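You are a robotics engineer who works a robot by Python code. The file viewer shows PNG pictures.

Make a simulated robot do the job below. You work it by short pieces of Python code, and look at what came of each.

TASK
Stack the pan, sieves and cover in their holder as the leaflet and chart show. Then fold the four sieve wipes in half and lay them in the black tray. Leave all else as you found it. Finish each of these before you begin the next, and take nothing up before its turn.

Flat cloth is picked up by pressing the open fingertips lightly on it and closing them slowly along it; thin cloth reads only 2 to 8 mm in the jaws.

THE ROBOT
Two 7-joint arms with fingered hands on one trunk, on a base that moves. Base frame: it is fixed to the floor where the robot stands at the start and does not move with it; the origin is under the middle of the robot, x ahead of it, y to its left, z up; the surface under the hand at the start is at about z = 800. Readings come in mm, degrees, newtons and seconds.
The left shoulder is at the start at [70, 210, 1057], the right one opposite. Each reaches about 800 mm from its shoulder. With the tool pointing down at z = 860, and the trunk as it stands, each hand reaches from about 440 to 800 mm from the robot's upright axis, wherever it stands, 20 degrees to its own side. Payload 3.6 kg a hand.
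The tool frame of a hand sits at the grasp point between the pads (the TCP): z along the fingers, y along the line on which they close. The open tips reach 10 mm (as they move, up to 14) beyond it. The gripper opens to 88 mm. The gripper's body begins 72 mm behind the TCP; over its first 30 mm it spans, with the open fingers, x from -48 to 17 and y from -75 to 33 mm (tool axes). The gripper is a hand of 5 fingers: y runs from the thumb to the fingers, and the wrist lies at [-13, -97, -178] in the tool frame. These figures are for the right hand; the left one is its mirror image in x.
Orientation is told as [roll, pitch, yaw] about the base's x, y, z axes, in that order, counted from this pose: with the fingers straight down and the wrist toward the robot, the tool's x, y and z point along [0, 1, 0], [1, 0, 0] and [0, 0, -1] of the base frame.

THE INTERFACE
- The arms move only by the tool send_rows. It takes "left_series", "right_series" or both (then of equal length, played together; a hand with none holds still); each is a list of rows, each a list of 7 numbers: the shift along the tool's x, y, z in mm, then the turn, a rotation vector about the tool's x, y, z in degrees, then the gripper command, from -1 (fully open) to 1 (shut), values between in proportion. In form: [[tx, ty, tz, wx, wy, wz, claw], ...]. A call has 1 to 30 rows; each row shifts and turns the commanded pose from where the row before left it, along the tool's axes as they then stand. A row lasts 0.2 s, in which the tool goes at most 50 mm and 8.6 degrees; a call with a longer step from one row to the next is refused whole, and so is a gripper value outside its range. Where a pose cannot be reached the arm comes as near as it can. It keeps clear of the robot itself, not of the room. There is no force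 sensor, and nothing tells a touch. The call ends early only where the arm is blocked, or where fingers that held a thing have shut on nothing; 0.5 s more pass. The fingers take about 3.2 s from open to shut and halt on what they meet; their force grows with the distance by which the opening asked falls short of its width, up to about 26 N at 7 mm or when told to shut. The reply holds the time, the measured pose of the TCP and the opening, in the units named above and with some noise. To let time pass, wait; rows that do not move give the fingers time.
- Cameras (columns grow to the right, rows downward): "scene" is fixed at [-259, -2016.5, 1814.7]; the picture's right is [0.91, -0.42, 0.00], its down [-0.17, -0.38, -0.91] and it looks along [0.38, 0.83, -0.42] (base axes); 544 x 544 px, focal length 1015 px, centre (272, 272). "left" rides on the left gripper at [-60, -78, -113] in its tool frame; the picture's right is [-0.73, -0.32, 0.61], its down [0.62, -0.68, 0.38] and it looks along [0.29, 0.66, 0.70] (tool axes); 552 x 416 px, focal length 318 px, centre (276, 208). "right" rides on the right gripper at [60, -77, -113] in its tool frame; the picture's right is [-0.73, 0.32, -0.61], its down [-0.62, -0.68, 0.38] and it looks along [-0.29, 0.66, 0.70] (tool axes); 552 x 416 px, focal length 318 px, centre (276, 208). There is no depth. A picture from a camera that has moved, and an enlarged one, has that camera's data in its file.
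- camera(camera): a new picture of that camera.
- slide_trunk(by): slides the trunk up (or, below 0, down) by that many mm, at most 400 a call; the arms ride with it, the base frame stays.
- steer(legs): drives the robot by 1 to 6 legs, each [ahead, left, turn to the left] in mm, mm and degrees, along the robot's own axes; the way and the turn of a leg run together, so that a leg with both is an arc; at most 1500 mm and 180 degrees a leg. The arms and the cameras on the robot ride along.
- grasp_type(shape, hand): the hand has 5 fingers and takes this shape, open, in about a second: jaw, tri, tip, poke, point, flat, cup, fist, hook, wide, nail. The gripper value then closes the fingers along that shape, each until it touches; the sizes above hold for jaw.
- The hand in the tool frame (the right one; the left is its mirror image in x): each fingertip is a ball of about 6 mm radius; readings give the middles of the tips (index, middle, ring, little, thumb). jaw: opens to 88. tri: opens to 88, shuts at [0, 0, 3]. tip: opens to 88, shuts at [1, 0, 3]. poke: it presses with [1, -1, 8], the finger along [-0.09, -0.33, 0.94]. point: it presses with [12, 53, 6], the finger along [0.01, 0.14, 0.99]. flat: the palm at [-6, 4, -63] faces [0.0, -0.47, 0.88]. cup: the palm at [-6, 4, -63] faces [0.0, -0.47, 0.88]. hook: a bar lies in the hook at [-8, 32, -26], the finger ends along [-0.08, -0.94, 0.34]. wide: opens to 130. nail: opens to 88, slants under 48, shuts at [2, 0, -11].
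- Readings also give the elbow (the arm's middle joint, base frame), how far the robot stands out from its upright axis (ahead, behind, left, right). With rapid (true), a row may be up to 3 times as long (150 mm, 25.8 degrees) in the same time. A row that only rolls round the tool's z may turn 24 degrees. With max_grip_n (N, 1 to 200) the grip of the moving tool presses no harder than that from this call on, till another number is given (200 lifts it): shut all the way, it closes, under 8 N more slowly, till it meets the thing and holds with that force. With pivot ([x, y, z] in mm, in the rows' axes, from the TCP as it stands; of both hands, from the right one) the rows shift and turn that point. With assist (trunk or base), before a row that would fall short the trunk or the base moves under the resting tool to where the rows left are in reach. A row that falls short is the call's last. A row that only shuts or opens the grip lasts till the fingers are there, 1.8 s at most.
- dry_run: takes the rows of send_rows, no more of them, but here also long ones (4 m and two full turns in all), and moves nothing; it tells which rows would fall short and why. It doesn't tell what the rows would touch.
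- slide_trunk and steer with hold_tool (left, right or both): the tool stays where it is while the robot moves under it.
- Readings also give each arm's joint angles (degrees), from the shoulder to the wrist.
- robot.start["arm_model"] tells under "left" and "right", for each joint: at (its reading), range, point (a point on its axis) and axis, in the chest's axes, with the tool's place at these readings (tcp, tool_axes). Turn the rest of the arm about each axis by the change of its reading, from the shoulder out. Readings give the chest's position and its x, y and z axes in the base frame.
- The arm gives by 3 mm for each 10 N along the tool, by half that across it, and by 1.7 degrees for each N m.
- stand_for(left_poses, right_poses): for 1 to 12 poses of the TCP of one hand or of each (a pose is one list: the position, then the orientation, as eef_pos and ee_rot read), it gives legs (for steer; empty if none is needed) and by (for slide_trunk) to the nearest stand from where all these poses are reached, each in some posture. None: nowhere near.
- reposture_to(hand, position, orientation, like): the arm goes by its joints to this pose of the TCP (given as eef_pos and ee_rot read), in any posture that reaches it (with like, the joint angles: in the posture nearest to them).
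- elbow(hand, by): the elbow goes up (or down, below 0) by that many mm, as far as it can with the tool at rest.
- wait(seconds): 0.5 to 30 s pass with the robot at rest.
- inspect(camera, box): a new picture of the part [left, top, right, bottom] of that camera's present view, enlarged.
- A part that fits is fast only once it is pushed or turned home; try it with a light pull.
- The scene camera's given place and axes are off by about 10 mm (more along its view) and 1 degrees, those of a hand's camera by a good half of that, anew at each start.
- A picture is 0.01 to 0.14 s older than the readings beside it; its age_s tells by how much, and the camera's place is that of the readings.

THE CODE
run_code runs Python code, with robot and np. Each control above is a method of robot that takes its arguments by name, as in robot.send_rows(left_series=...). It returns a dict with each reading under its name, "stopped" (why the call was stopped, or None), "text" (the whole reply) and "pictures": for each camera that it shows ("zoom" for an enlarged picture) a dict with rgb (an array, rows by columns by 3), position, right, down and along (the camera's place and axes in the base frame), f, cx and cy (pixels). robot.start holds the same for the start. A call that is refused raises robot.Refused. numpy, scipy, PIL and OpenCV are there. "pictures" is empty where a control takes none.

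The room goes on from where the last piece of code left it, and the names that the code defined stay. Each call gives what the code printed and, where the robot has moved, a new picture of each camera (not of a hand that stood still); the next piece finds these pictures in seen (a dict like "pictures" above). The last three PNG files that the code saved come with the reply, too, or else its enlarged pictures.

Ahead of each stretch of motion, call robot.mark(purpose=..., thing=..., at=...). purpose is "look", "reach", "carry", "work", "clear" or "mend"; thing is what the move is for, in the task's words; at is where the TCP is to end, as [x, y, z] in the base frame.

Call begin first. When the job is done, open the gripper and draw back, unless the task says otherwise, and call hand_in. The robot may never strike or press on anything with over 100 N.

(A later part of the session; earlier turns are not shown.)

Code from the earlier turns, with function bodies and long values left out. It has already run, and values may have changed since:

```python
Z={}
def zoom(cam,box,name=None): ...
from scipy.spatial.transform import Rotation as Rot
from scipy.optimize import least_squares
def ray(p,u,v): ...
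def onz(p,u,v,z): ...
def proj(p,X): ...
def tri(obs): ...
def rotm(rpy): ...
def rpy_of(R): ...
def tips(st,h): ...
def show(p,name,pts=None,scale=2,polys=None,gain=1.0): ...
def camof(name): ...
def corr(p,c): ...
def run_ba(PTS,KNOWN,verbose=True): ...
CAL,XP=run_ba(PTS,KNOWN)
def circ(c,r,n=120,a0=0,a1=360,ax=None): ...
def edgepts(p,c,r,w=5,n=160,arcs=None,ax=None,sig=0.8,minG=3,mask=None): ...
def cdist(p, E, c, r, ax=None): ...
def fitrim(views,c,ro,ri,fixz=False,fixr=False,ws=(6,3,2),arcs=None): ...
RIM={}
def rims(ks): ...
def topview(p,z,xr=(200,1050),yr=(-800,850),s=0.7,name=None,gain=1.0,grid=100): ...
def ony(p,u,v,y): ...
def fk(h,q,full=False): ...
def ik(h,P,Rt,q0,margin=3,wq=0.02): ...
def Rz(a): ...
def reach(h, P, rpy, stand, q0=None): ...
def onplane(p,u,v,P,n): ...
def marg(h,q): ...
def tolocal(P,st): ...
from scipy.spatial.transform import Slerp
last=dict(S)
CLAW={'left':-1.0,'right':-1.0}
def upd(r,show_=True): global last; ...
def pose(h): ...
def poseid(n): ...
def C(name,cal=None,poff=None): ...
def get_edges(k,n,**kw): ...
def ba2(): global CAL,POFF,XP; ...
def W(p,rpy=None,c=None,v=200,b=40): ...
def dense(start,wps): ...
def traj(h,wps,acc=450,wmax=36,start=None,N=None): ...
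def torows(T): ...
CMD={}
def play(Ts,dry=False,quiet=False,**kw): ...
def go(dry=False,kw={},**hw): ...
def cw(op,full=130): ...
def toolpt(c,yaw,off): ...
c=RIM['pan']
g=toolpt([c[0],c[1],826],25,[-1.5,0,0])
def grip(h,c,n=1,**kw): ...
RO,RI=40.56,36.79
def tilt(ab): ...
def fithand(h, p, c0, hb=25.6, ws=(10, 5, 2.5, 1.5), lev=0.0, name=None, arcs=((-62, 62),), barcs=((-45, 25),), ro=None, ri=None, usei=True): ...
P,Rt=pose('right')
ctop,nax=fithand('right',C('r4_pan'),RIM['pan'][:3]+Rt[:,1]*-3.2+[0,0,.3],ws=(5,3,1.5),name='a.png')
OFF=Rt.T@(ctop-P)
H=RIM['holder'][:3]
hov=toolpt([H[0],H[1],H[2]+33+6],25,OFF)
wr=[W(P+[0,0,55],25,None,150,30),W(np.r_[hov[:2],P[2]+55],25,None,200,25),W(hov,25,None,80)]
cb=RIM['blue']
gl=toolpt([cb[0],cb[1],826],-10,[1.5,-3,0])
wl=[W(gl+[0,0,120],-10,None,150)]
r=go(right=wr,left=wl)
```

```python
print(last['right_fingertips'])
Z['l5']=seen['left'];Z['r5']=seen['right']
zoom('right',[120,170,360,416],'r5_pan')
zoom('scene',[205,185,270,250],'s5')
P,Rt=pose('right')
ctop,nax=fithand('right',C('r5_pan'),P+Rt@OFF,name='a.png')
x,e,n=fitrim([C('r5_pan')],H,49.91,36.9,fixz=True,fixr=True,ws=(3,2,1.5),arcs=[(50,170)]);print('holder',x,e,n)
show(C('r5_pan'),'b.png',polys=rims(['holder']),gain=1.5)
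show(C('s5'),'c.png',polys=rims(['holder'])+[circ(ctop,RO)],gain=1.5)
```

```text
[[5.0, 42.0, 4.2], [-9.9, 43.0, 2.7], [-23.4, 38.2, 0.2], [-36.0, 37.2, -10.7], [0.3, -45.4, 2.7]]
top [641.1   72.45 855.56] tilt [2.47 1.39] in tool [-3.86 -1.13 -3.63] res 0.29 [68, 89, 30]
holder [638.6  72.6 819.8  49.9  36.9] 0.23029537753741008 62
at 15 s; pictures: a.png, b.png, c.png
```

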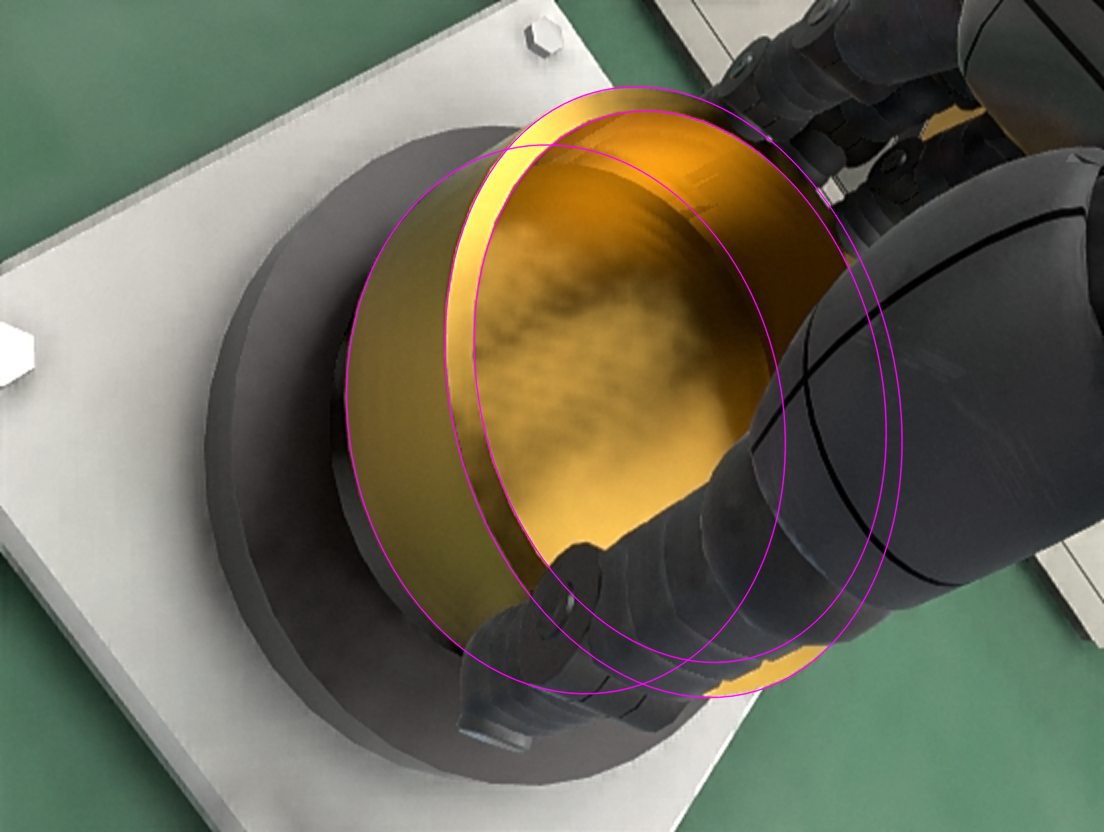

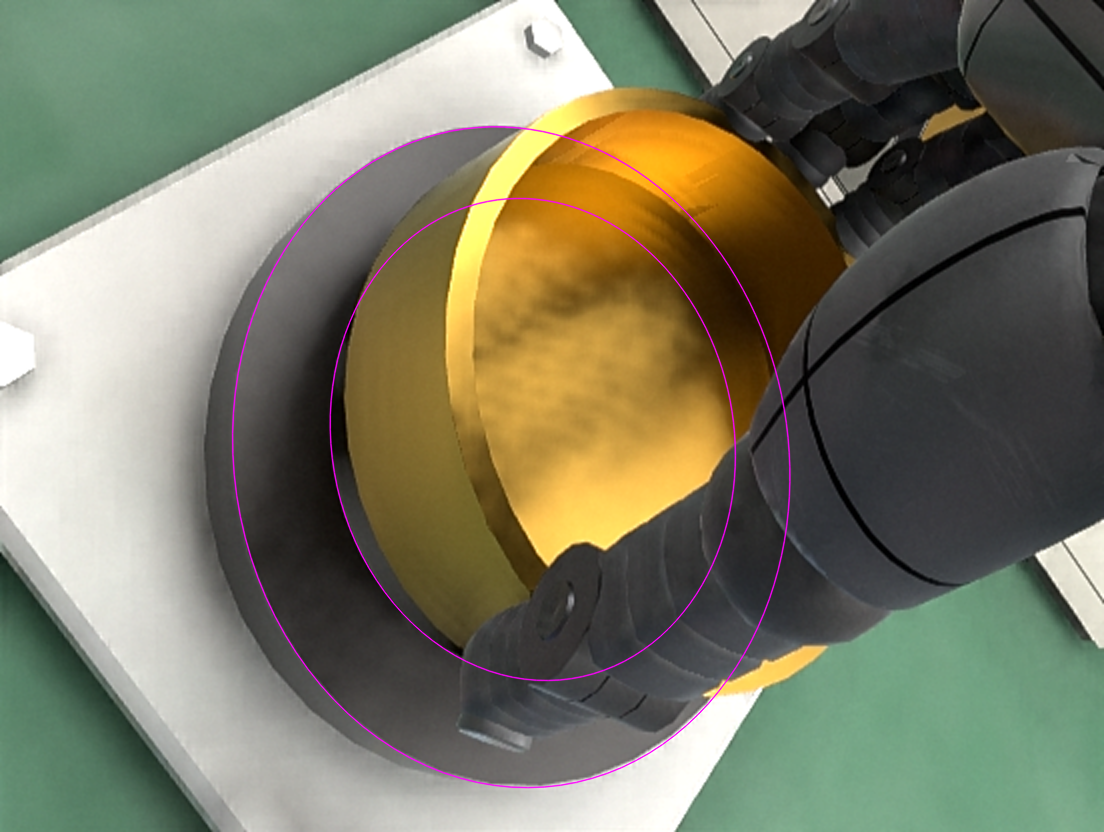

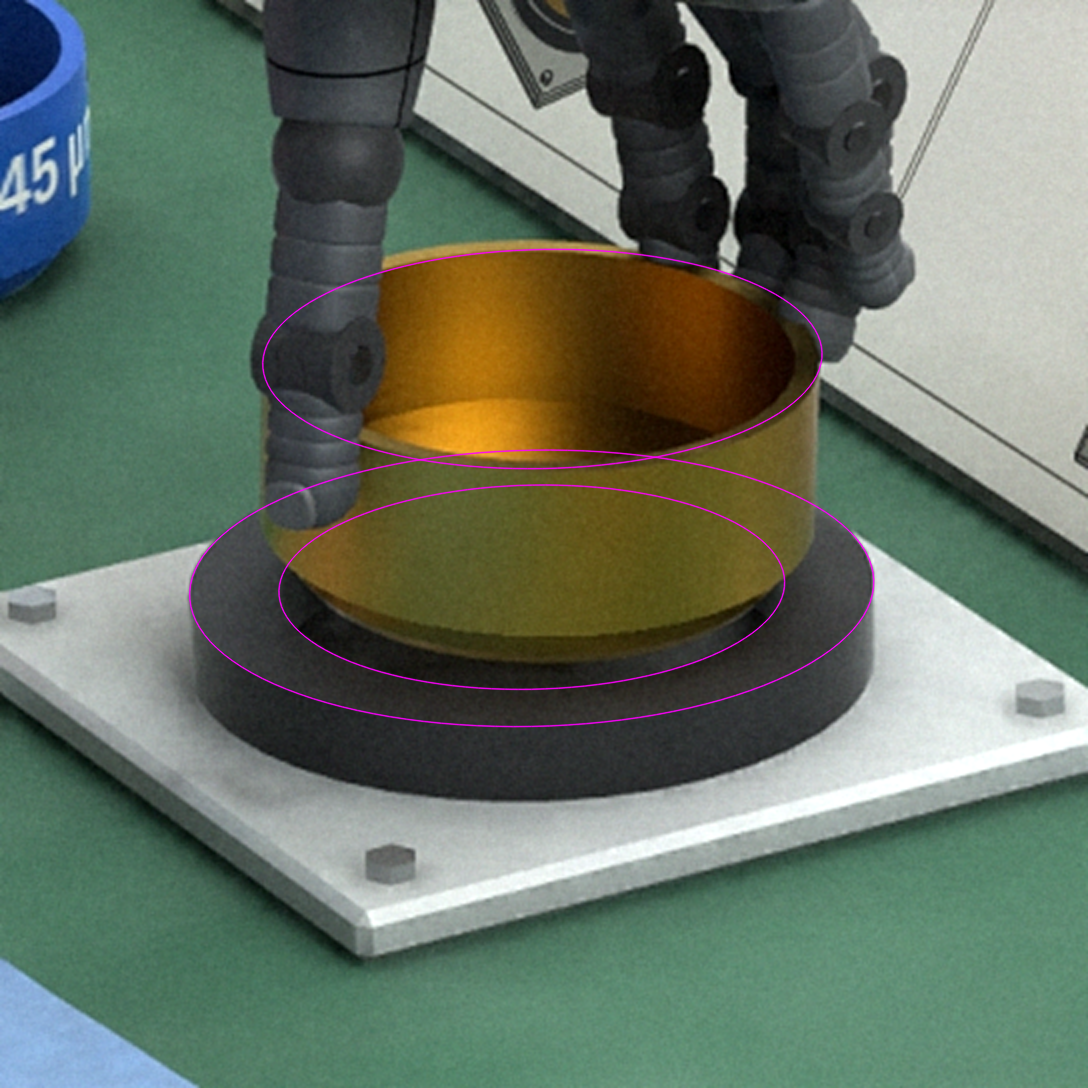

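```python
def level_target(h,ctop,nax,top_target,frac=1.0):
    P,Rt=pose(h)
    ax=np.cross(nax,[0,0,1.]);Rc=Rot.from_rotvec(ax*frac).as_matrix()
    R2=Rc@Rt;off=Rt.T@(ctop-P)
    return np.array(top_target)-R2@off,R2
Pseat,R2=level_target('right',ctop,nax,H+[0,0,25.6]);print(Pseat,rpy_of(R2))
wr=[W(Pseat+[0,0,9],R2,None,15,0),W(Pseat+[0,0,-1.5],R2,None,14)]
robot.mark(purpose='carry',thing='pan',at=Pseat.tolist())
r=go(right=wr);print(r['right_fingertips'])
zoom('right',[120,170,360,416],'r6_pan');zoom('scene',[205,185,270,250],'s6')
ctop,nax=fithand('right',C('r6_pan'),H+[0,0,25.6],name='a.png')
show(C('s6'),'c.png',polys=[circ(H+[0,0,25.6],RO),circ(H,RO)],gain=1.5)
```

```text
[638.1  76.4 841.6] [-3.2 -0.1 24.9]
t 15.9 stopped None
  left [613.2, 280.0, 947.1] [0.2, 0.1, -9.9] w 87.6 q [129.8, 62.0, -121.7, 126.4, 77.9, -57.8, 52.3]
  right [638.2, 76.1, 841.5] [-3.2, -0.1, 24.9] w 76.0 q [103.2, 25.2, -111.1, 117.6, 53.9, -65.9, 84.9]
  base [159.6, 33.2, 5.9] chest [164.0, 32.1, 1057.4]
[[5.0, 42.0, 4.2], [-9.9, 43.0, 2.7], [-23.4, 38.2, 0.2], [-36.0, 37.2, -10.7], [0.3, -45.4, 2.7]]
top [638.82  72.14 845.52] tilt [ 0.1  -0.35] in tool [-4.07 -1.1  -3.8 ] res 0.25 [64, 90, 33]
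at 16 s; pictures: scene, right, a.png, c.png
```

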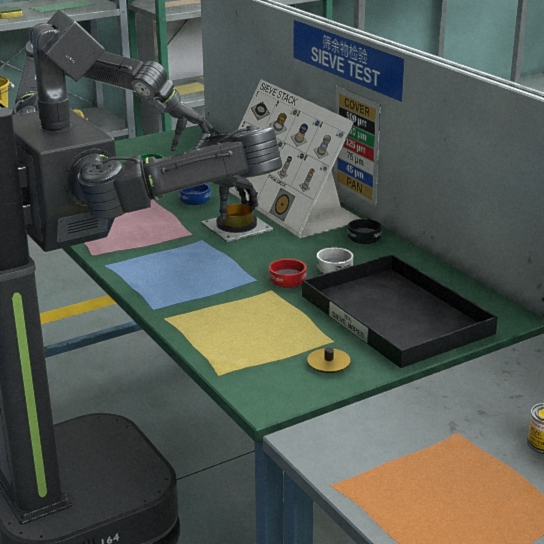

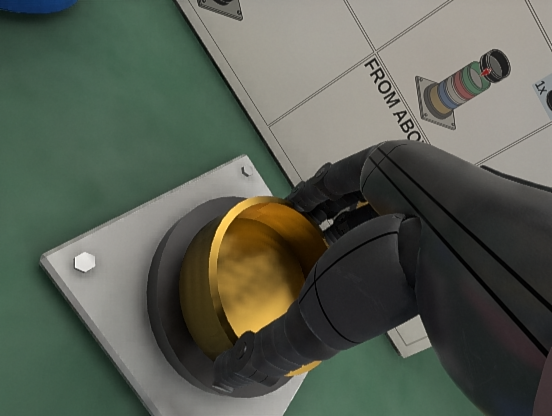

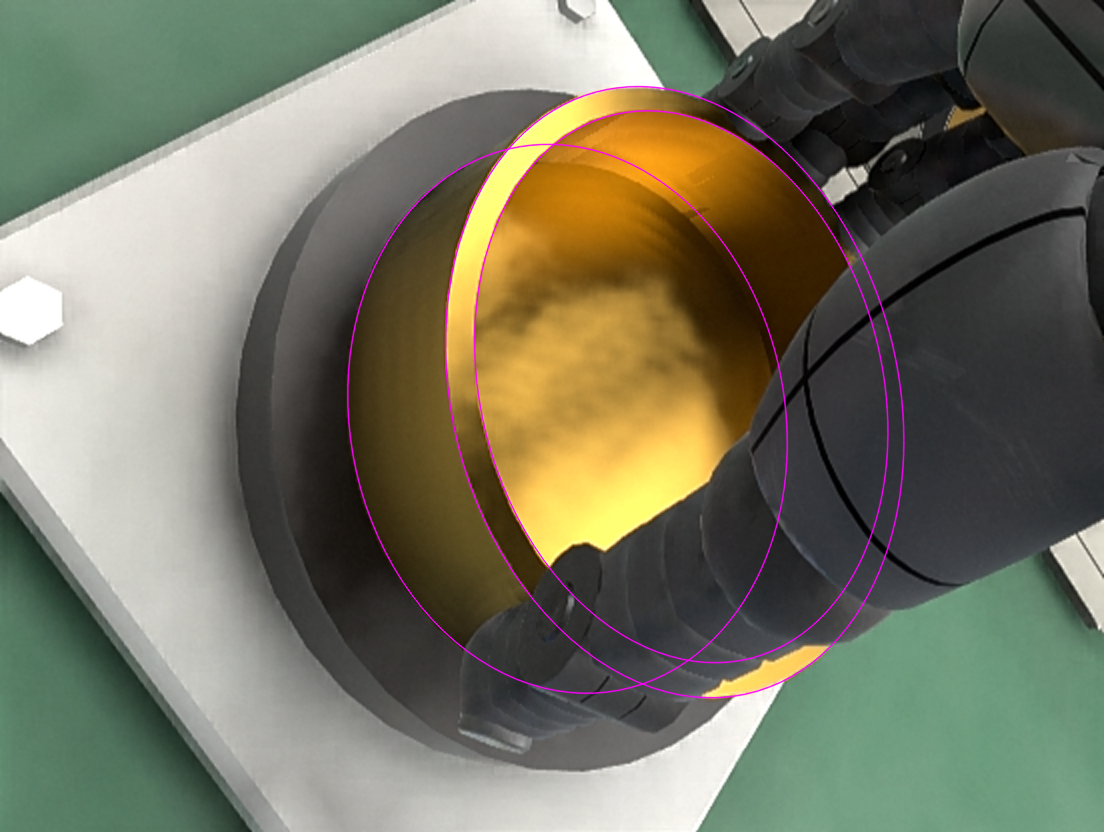

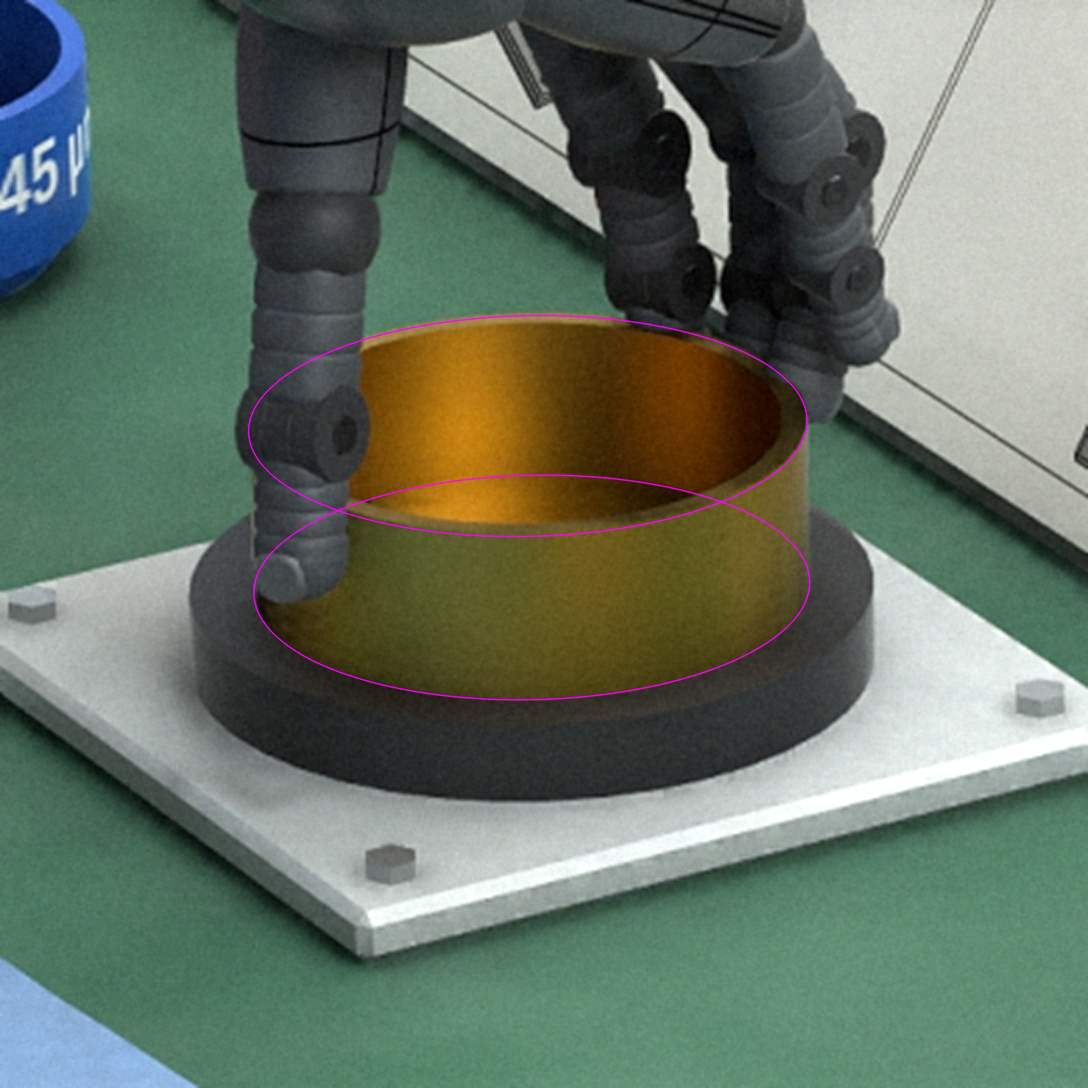

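```python
def gocmd(h,wps,**kw): return play({h:traj(h,wps,start=(*CMD[h],CLAW[h]))},**kw)
robot.mark(purpose='work',thing='pan',at=Pseat.tolist())
r=gocmd('right',[W(Pseat+[0,0,-5.5],R2,None,10)])
zoom('right',[120,170,360,416],'r7_pan')
ctop,nax=fithand('right',C('r7_pan'),H+[0,0,25.6],ws=(5,2.5,1.5))
r=gocmd('right',[W(Pseat+[0,0,1.8],R2,None,14)])
zoom('right',[120,170,360,416],'r8_pan');zoom('scene',[205,185,270,250],'s8')
ctop,nax=fithand('right',C('r8_pan'),H+[0,0,26.6],ws=(6,2.5,1.5))
show(C('s8'),'c.png',polys=[circ(H+[0,0,25.6],RO),circ(H,RO)],gain=1.5)
```

```text
t 16.7 stopped None
  left [612.7, 279.9, 947.3] [0.2, 0.1, -9.9] w 87.6 q [129.7, 62.0, -121.7, 126.4, 77.9, -57.8, 52.3]
  right [638.5, 76.3, 840.7] [-3.3, -0.3, 24.9] w 75.6 q [103.0, 25.1, -111.1, 117.4, 53.5, -65.9, 85.0]
  base [159.6, 33.2, 5.9] chest [163.0, 32.1, 1057.5]
top [638.7   72.13 845.57] tilt [ 0.14 -0.35] in tool [-4.14 -1.54 -4.65] res 0.25 [62, 89, 33]
t 17.8 stopped None
  left [613.4, 280.1, 947.1] [0.2, 0.1, -9.9] w 87.6 q [129.8, 62.0, -121.7, 126.4, 78.0, -57.9, 52.3]
  right [637.9, 76.8, 842.9] [-3.2, 0.0, 24.9] w 75.4 q [103.3, 25.1, -110.7, 117.6, 54.3, -66.2, 84.6]
  base [159.6, 33.2, 5.9] chest [164.2, 32.2, 1057.2]
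top [638.1   72.87 847.08] tilt [-0.48 -0.22] in tool [-3.88 -1.47 -3.97] res 0.25 [62, 87, 33]
at 18 s; pictures: scene, c.png
```

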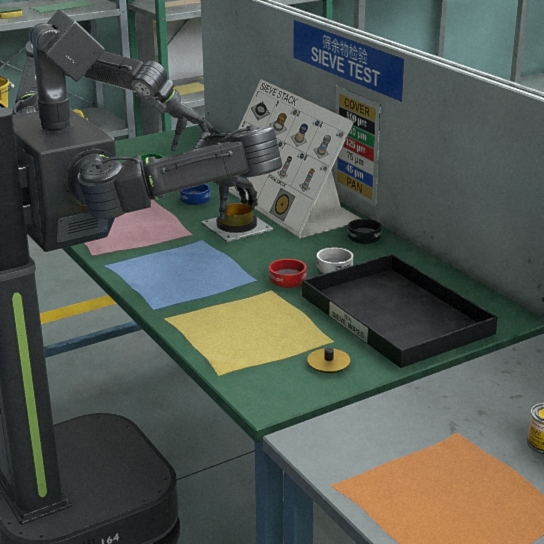

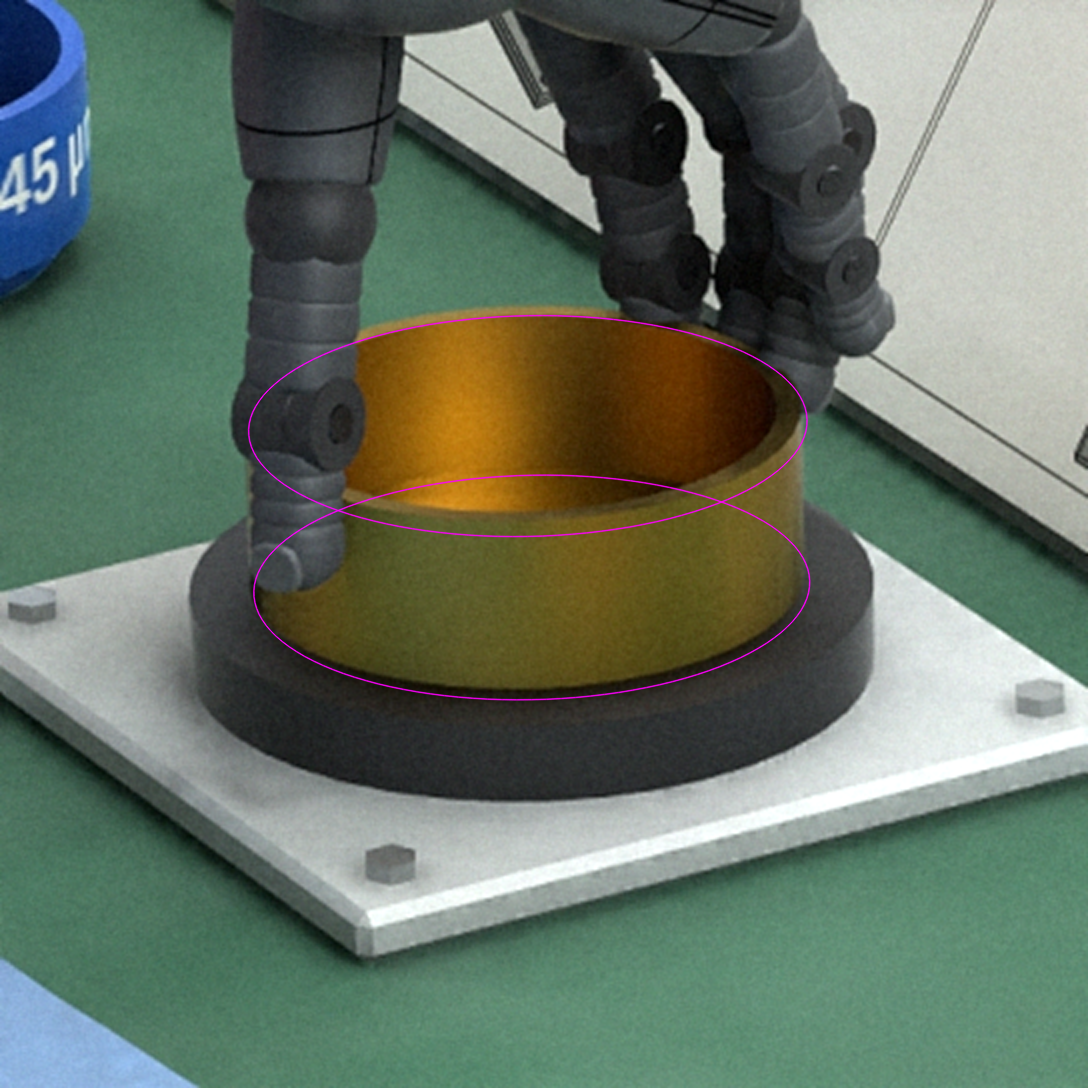

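```python
robot.mark(purpose='work',thing='pan',at=Pseat.tolist())
r=gocmd('right',[W(Pseat+[0.3,-0.4,-1.5],R2,None,14)],quiet=True)
robot.mark(purpose='clear',thing='pan',at=(Pseat+[0,0,60]).tolist())
r=grip('right',cw(104))
# blue as the left camera sees it
zoom('left',[300,240,480,400],'l5_blue')
x,e,n=fitrim([C('l5_blue')],RIM['blue'][:3],RO,RI,fixz=True,ws=(5,2,1.5));print('blue',x,e,n)
x2,e,n=fitrim([C('l5_blue'),C('s_gb')],x[:3],RO,RI,ws=(4,2,1.5));print('blue',x2,e,n)
show(C('l5_blue'),'a.png',polys=rims(['blue']))
```

```text
t 20.1 stopped None
  left [613.4, 280.0, 947.0] [0.2, 0.1, -9.9] w 87.6 q [129.8, 62.0, -121.7, 126.4, 78.0, -57.8, 52.3]
  right [638.1, 75.7, 839.7] [-3.2, 0.0, 24.9] w 104.0 q [102.9, 25.2, -110.9, 117.6, 53.7, -66.0, 84.7]
  base [159.6, 33.2, 5.9] chest [164.1, 32.2, 1057.3]
[[4.3, 58.4, -2.3], [-9.4, 57.9, -1.7], [-22.7, 58.7, -4.3], [-37.3, 55.5, -20.9], [0.8, -58.8, -3.2]]
blue [611.6 281.9 832.8  40.5  36.9] 0.242323751613281 323
blue [611.7 282.  832.6  40.5  36.9] 0.24962520247395514 643
at 20 s; pictures: scene, right, a.png
```

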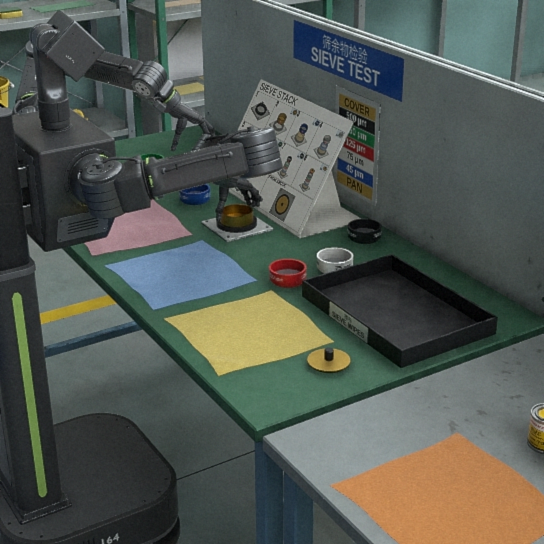

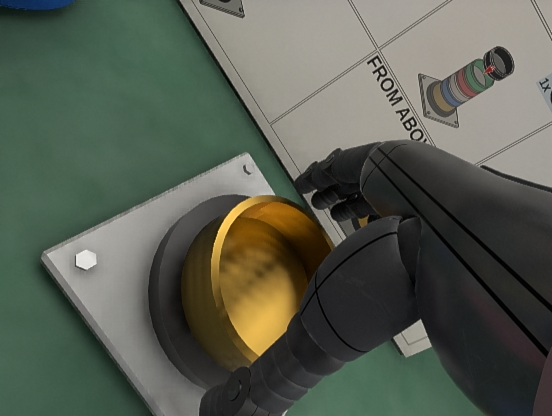

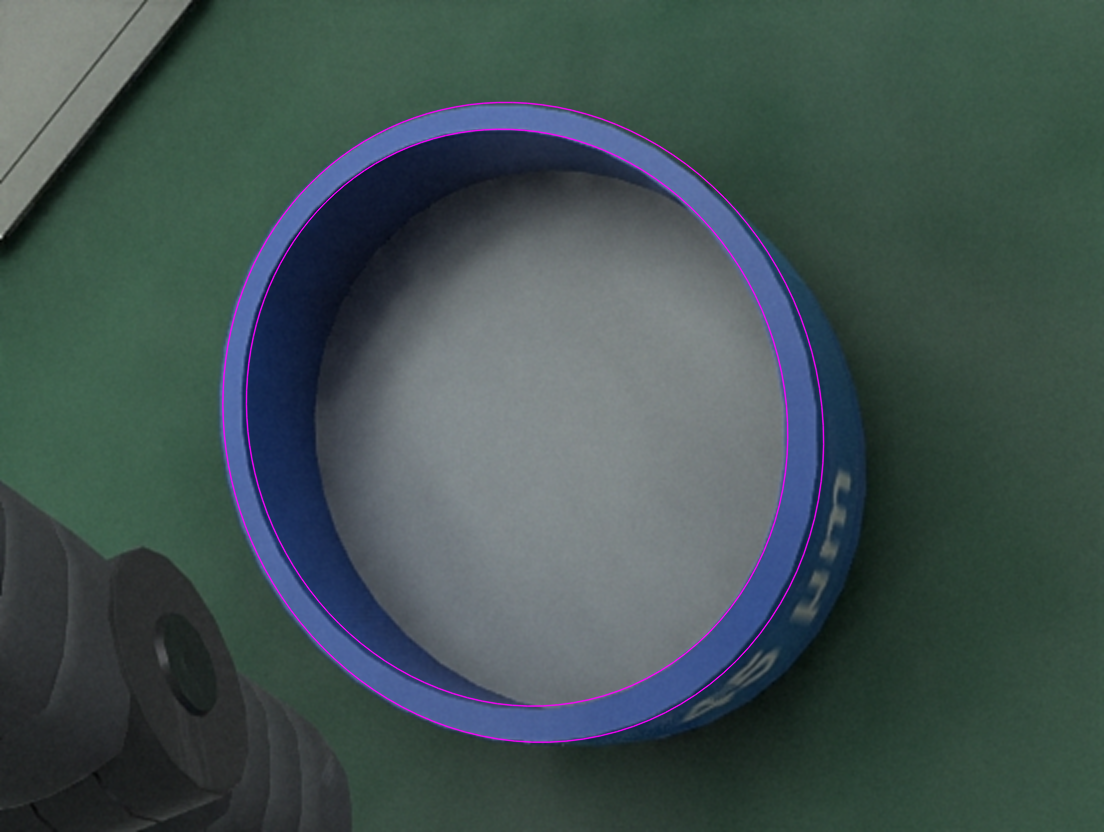

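```python
RIM['blue'][:2]=[611.7,282.0]
ZG=822.5
def gpose(h,k,yaw): return toolpt([RIM[k][0],RIM[k][1],ZG],yaw,[-3.5 if h=='right' else 3.5,-1.5,0])
gl=gpose('left','blue',-10);gw=gpose('right','white',22)
P,Rt=pose('right')
wr=[W(P+[0,0,60],None,None,150,30),W(gw+[0,0,100],22,None,220)]
wl=[W(gl+[0,0,45],-10,cw(106),150),W(gl,-10,cw(104),80)]
go(dry=True,right=wr,left=wl)
robot.mark(purpose='reach',thing='45 µm sieve (blue)',at=gl.tolist())
upd(robot.grasp_type(shape='wide',hand='left'),False)
r=go(right=wr,left=wl)
zoom('left',[192,170,432,416],'l9_blue')
ctop,nax=fithand('left',C('l9_blue'),RIM['blue'][:3],ws=(5,2.5,1.5),name='a.png')
```

```text
dry 12 every row is in reach
left fingertips at the last pose, as now bent (base frame): [[660.0, 264.0, 820.0], [664.0, 277.0, 819.0], [666.0, 291.0, 822.0], [666.0, 304.0, 838.0], [564.0, 286.0, 821.0]]
right fingertips at the last pose, as now bent (base frame): [[796.0, -202.0, 924.0], [801.0, -215.0, 924.0], [807.0, -228.0, 926.0], [809.0, -242.0, 943.0], [689.0, -250.0, 925.0]]
t 24.8 stopped None
  left [612.8, 277.4, 822.0] [-0.4, -0.2, -10.0] w 105.0 q [108.1, 62.2, -122.9, 127.0, 51.4, -49.7, 65.0]
  right [744.4, -228.0, 921.9] [0.1, -0.1, 22.0] w 104.0 q [113.4, 69.2, -111.1, 102.7, 86.2, -53.5, 20.0]
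  base [159.6, 33.2, 5.9] chest [164.0, 31.1, 1057.8]
top [611.64 281.47 832.68] tilt [-0.03  0.06] in tool [  3.73  -1.81 -10.71] res 0.26 [68, 89, 32]
at 25 s; pictures: scene, right, left, a.png
```

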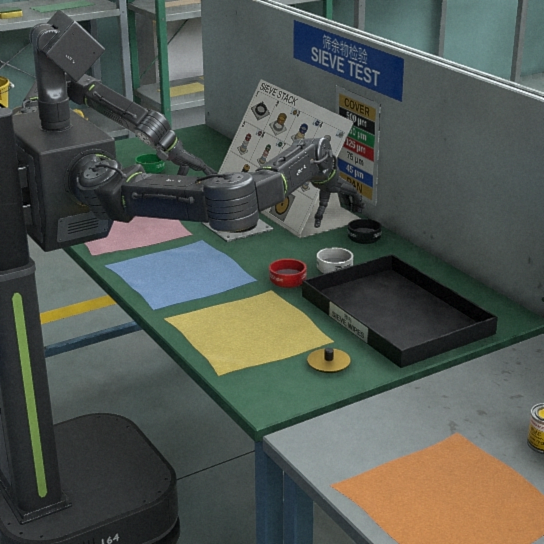

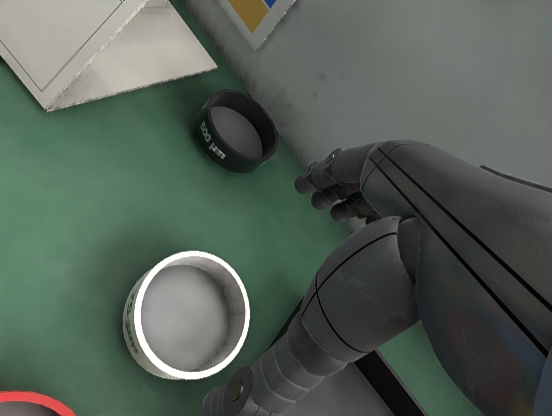

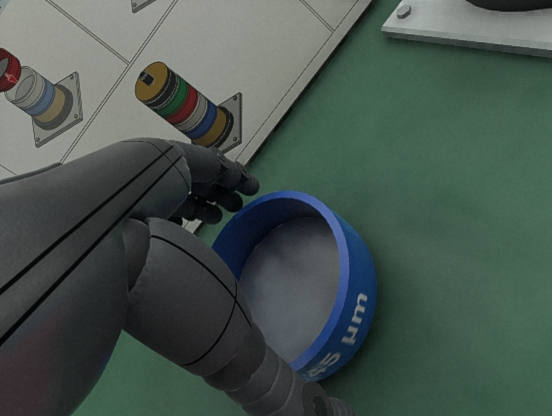

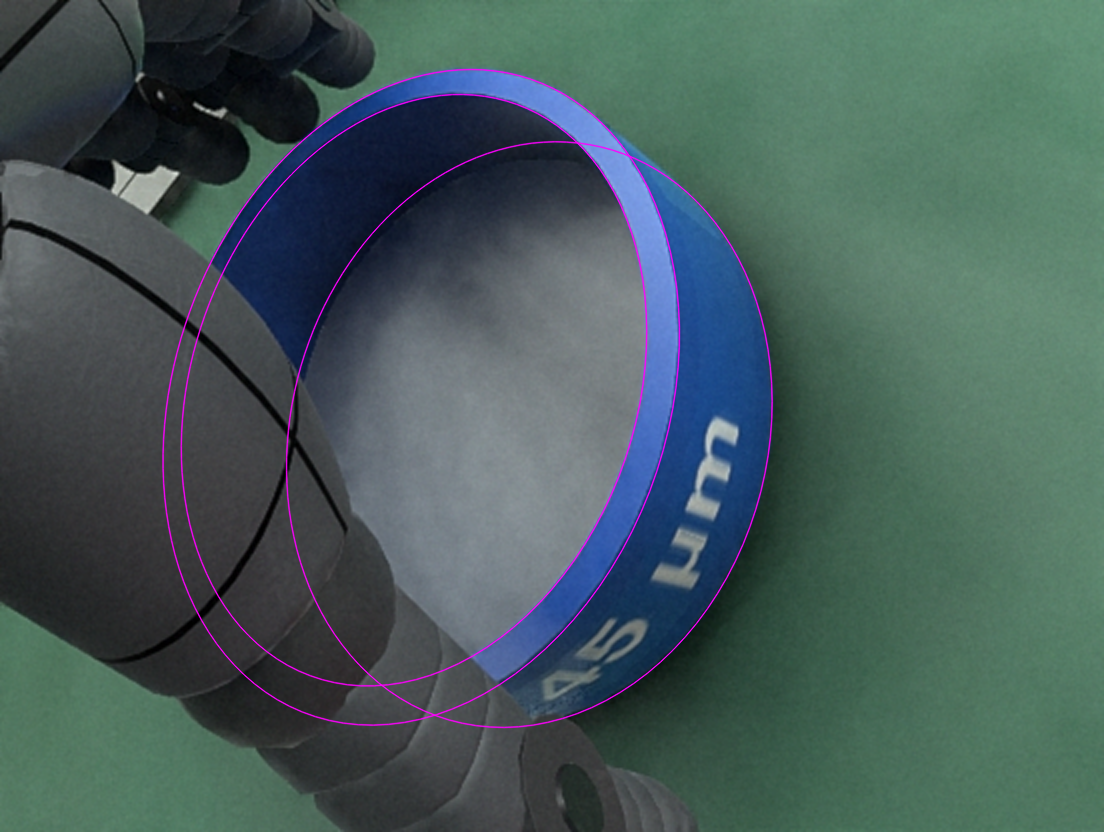

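```python
Z['r9']=seen['right']
zoom('right',[100,235,280,395],'r9_white');zoom('right',[150,20,350,190],'r9_black')
TOP=np.array([638.7,72.3,845.5])
def pick_carry(h,thing,yaw2,top,via=None,zc=None,force=20,other=None):
    CMD[h]=pose(h)
    r=grip(h,cw(60),max_grip_n=force)
    P,Rt=CMD[h];off=np.array([-3.8 if h=='right' else 3.8,-1.5,-8.5])
    hov=toolpt(top+[0,0,33+8],yaw2,off)
    zc=zc or hov[2]+22
    w=[W([P[0],P[1],min(zc,P[2]+70)],None,None,150,30)]+(via or [])+[W(np.r_[hov[:2],zc],yaw2,None,200,18),W(hov,yaw2,None,70)]
    robot.mark(purpose='carry',thing=thing,at=toolpt(top+[0,0,25.6],yaw2,off).tolist())
    Ts={h:traj(h,w,start=(P,Rt,CLAW[h]))}
    if other: Ts.update({k:traj(k,v) for k,v in other.items()})
    r=play(Ts);print(r[h+'_fingertips'])
    return off
BOX={'right':[120,170,360,416],'left':[192,170,432,416]}
def measure(h,tag,off,top,**kw):
    n=h[0]+tag+'_in';zoom(h,BOX[h],n);P,Rt=pose(h)
    ct,na=fithand(h,C(n),P+Rt@off,name='a.png',**kw)
    q=proj(C('s0'),top+[0,0,15]);zoom('scene',[int(q[0])-35,int(q[1])-35,int(q[0])+35,int(q[1])+35],'s'+tag)
    show(C('s'+tag),'c.png',polys=[circ(top,RO),circ(ct,RO,ax=Rot.from_rotvec(np.cross([0,0,1],na)).as_matrix())],gain=1.5)
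    return ct,na
off=pick_carry('left','45 µm sieve (blue)',-20,TOP)
ctop,nax=measure('left','10',off,TOP)
```

```text
t 26.3 stopped None
  left [612.7, 277.2, 822.4] [-0.4, -0.2, -10.0] w 73.6 q [108.1, 62.2, -122.9, 127.1, 51.4, -49.7, 65.0]
  right [744.4, -228.0, 921.9] [0.2, -0.1, 22.0] w 104.0 q [113.4, 69.2, -111.1, 102.7, 86.3, -53.5, 20.0]
  base [159.5, 33.2, 5.9] chest [163.8, 30.9, 1057.8]
[[-5.1, 40.6, 3.0], [11.0, 43.0, 2.6], [23.8, 38.2, 0.2], [36.2, 36.4, -10.7], [0.1, -44.9, 2.8]]
t 29.0 stopped None
  left [638.5, 67.2, 877.8] [0.3, 0.1, -20.2] w 80.6 q [109.1, 25.1, -110.5, 116.2, 62.5, -57.9, 76.7]
  right [744.5, -228.5, 921.8] [0.2, -0.1, 22.0] w 104.0 q [113.5, 69.3, -111.1, 102.8, 86.2, -53.6, 20.0]
  base [159.6, 33.2, 5.9] chest [164.6, 30.2, 1057.3]
[[-4.6, 42.0, 3.0], [8.8, 43.2, 2.5], [22.6, 39.2, -0.1], [36.2, 36.4, -10.7], [0.1, -44.9, 2.8]]
top [638.4   72.08 887.44] tilt [-0.11  0.18] in tool [ 4.59 -1.79 -9.61] res 0.34 [60, 87, 27]
at 29 s; pictures: scene, left, a.png, c.png
```

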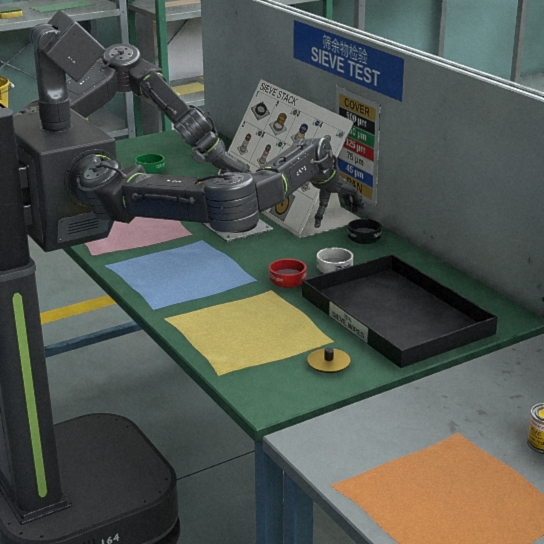

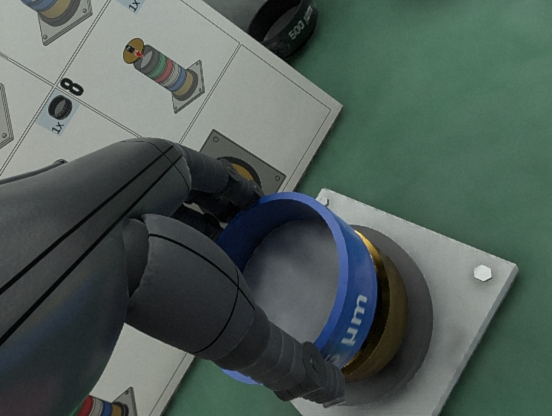

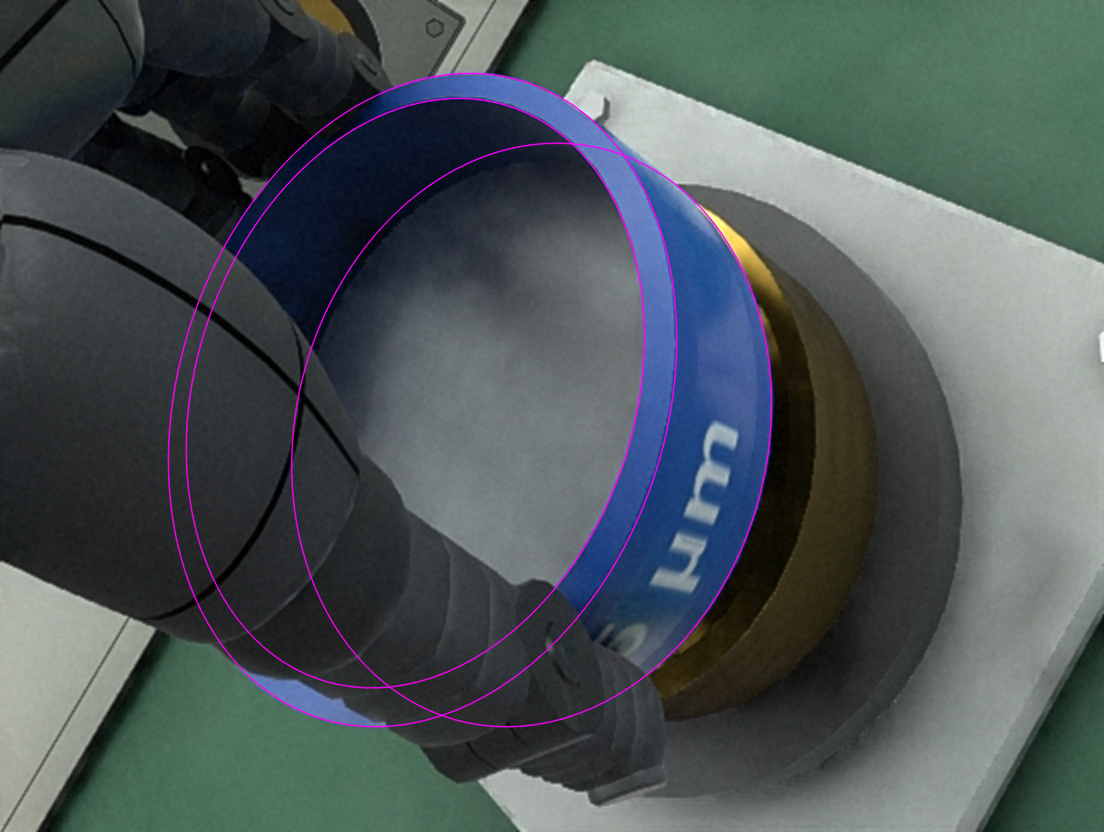

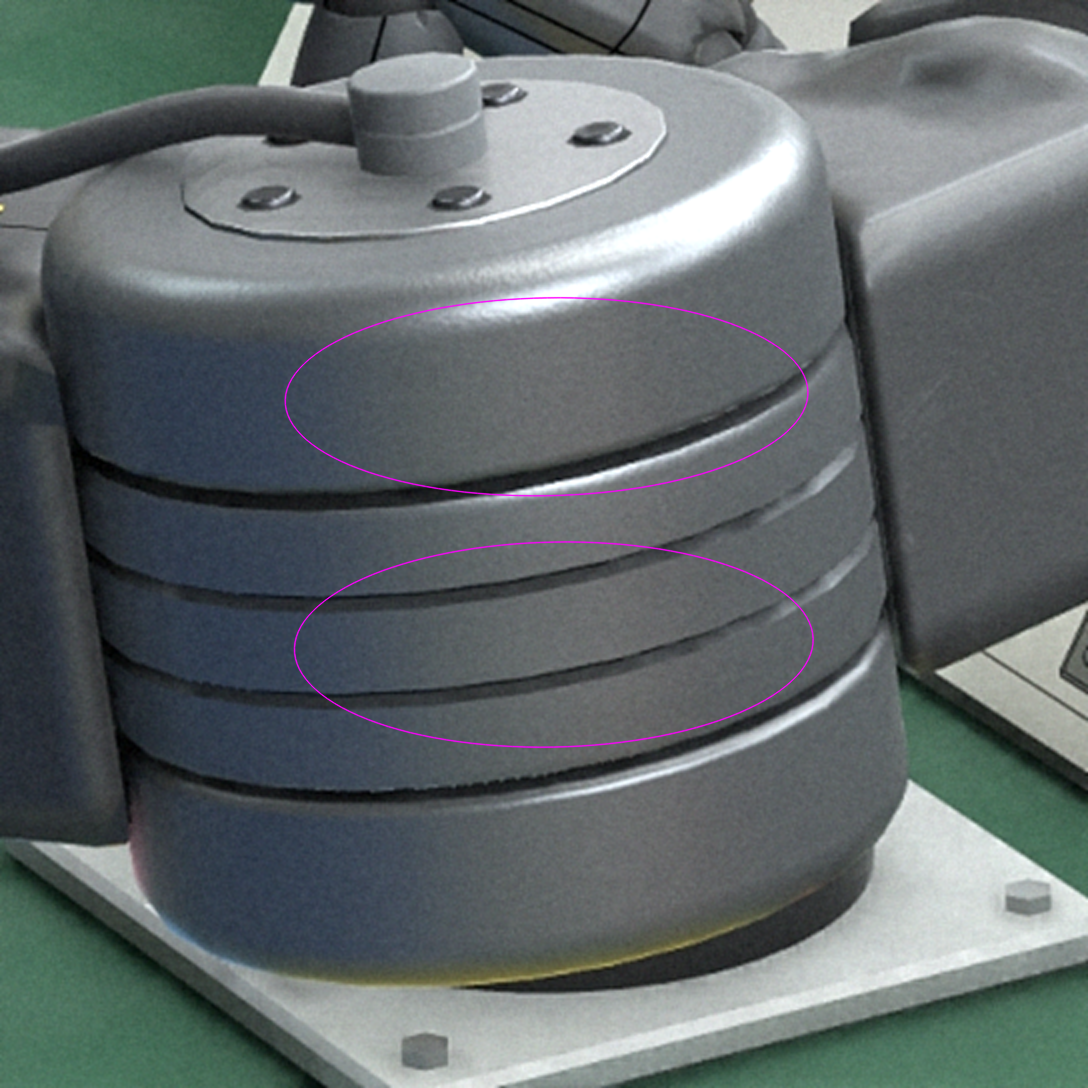

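```python
def below(h,n,top,hb=25.6,arcs=(-40,25),ro=RO):
    P,Rt=pose(h);sx=1 if h=='right' else -1
    a=Rt[:,0]*sx;a[2]=0;a/=np.linalg.norm(a);b=Rt[:,1].copy();b-=a*(a@b);b[2]=0;b/=np.linalg.norm(b)
    A=np.stack([a,b,[0,0,1]],1);p=C(n);x=np.array(top[:2],float)
    L=lambda y:[(np.r_[y,top[2]],ro,[arcs]),(np.r_[y,top[2]-hb],ro,[(arcs[0]-5,arcs[1]-5)])]
    for w in (4,2,1.5):
        E=[edgepts(p,c,r,w,n=180,arcs=ar,ax=A,minG=1.5) for c,r,ar in L(x)]
        f=lambda y:np.concatenate([cdist(p,e,c,r,A) for e,(c,r,ar) in zip(E,L(y)) if len(e)])
        x=least_squares(f,x,loss='cauchy',f_scale=.7).x
    show(p,'b.png',polys=[circ(c,r) for c,r,ar in L(x)],gain=1.6)
    print('below',x.round(2),np.median(abs(f(x))).round(2),[len(e) for e in E]);return np.r_[x,top[2]]
tb=below('left','l10_in',TOP)
assert np.linalg.norm(tb-TOP)<1.5
TOP=(TOP+tb)/2
Pseat,R2=level_target('left',ctop,nax,TOP+[0,0,25.6]);print(Pseat,rpy_of(R2))
robot.mark(purpose='carry',thing='45 µm sieve (blue)',at=Pseat.tolist())
r=go(left=[W(Pseat+[0,0,10],R2,None,25,0),W(Pseat+[0,0,-1.5],R2,None,16)])
zoom('left',BOX['left'],'l11_in');ctop,nax=fithand('left',C('l11_in'),TOP+[0,0,25.6],ws=(6,2.5,1.5),name='a.png')
```

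```text
below [638.9  72. ] 0.25 [33, 33]
[638.9  67.3 861.5] [  0.5  -0.  -20.2]
t 30.6 stopped None
  left [639.2, 67.1, 861.4] [0.3, -0.1, -20.2] w 80.6 q [107.6, 24.5, -112.3, 115.9, 59.3, -56.7, 78.6]
  right [744.0, -228.6, 922.0] [0.2, -0.2, 22.0] w 104.0 q [113.4, 69.3, -111.1, 102.8, 86.2, -53.5, 20.0]
  base [159.6, 33.2, 5.9] chest [163.9, 30.1, 1057.9]
top [638.97  71.76 871.24] tilt [-0.16 -0.01] in tool [ 4.34 -1.81 -9.82] res 0.27 [58, 79, 30]
at 31 s; pictures: scene, left, b.png, a.png
```

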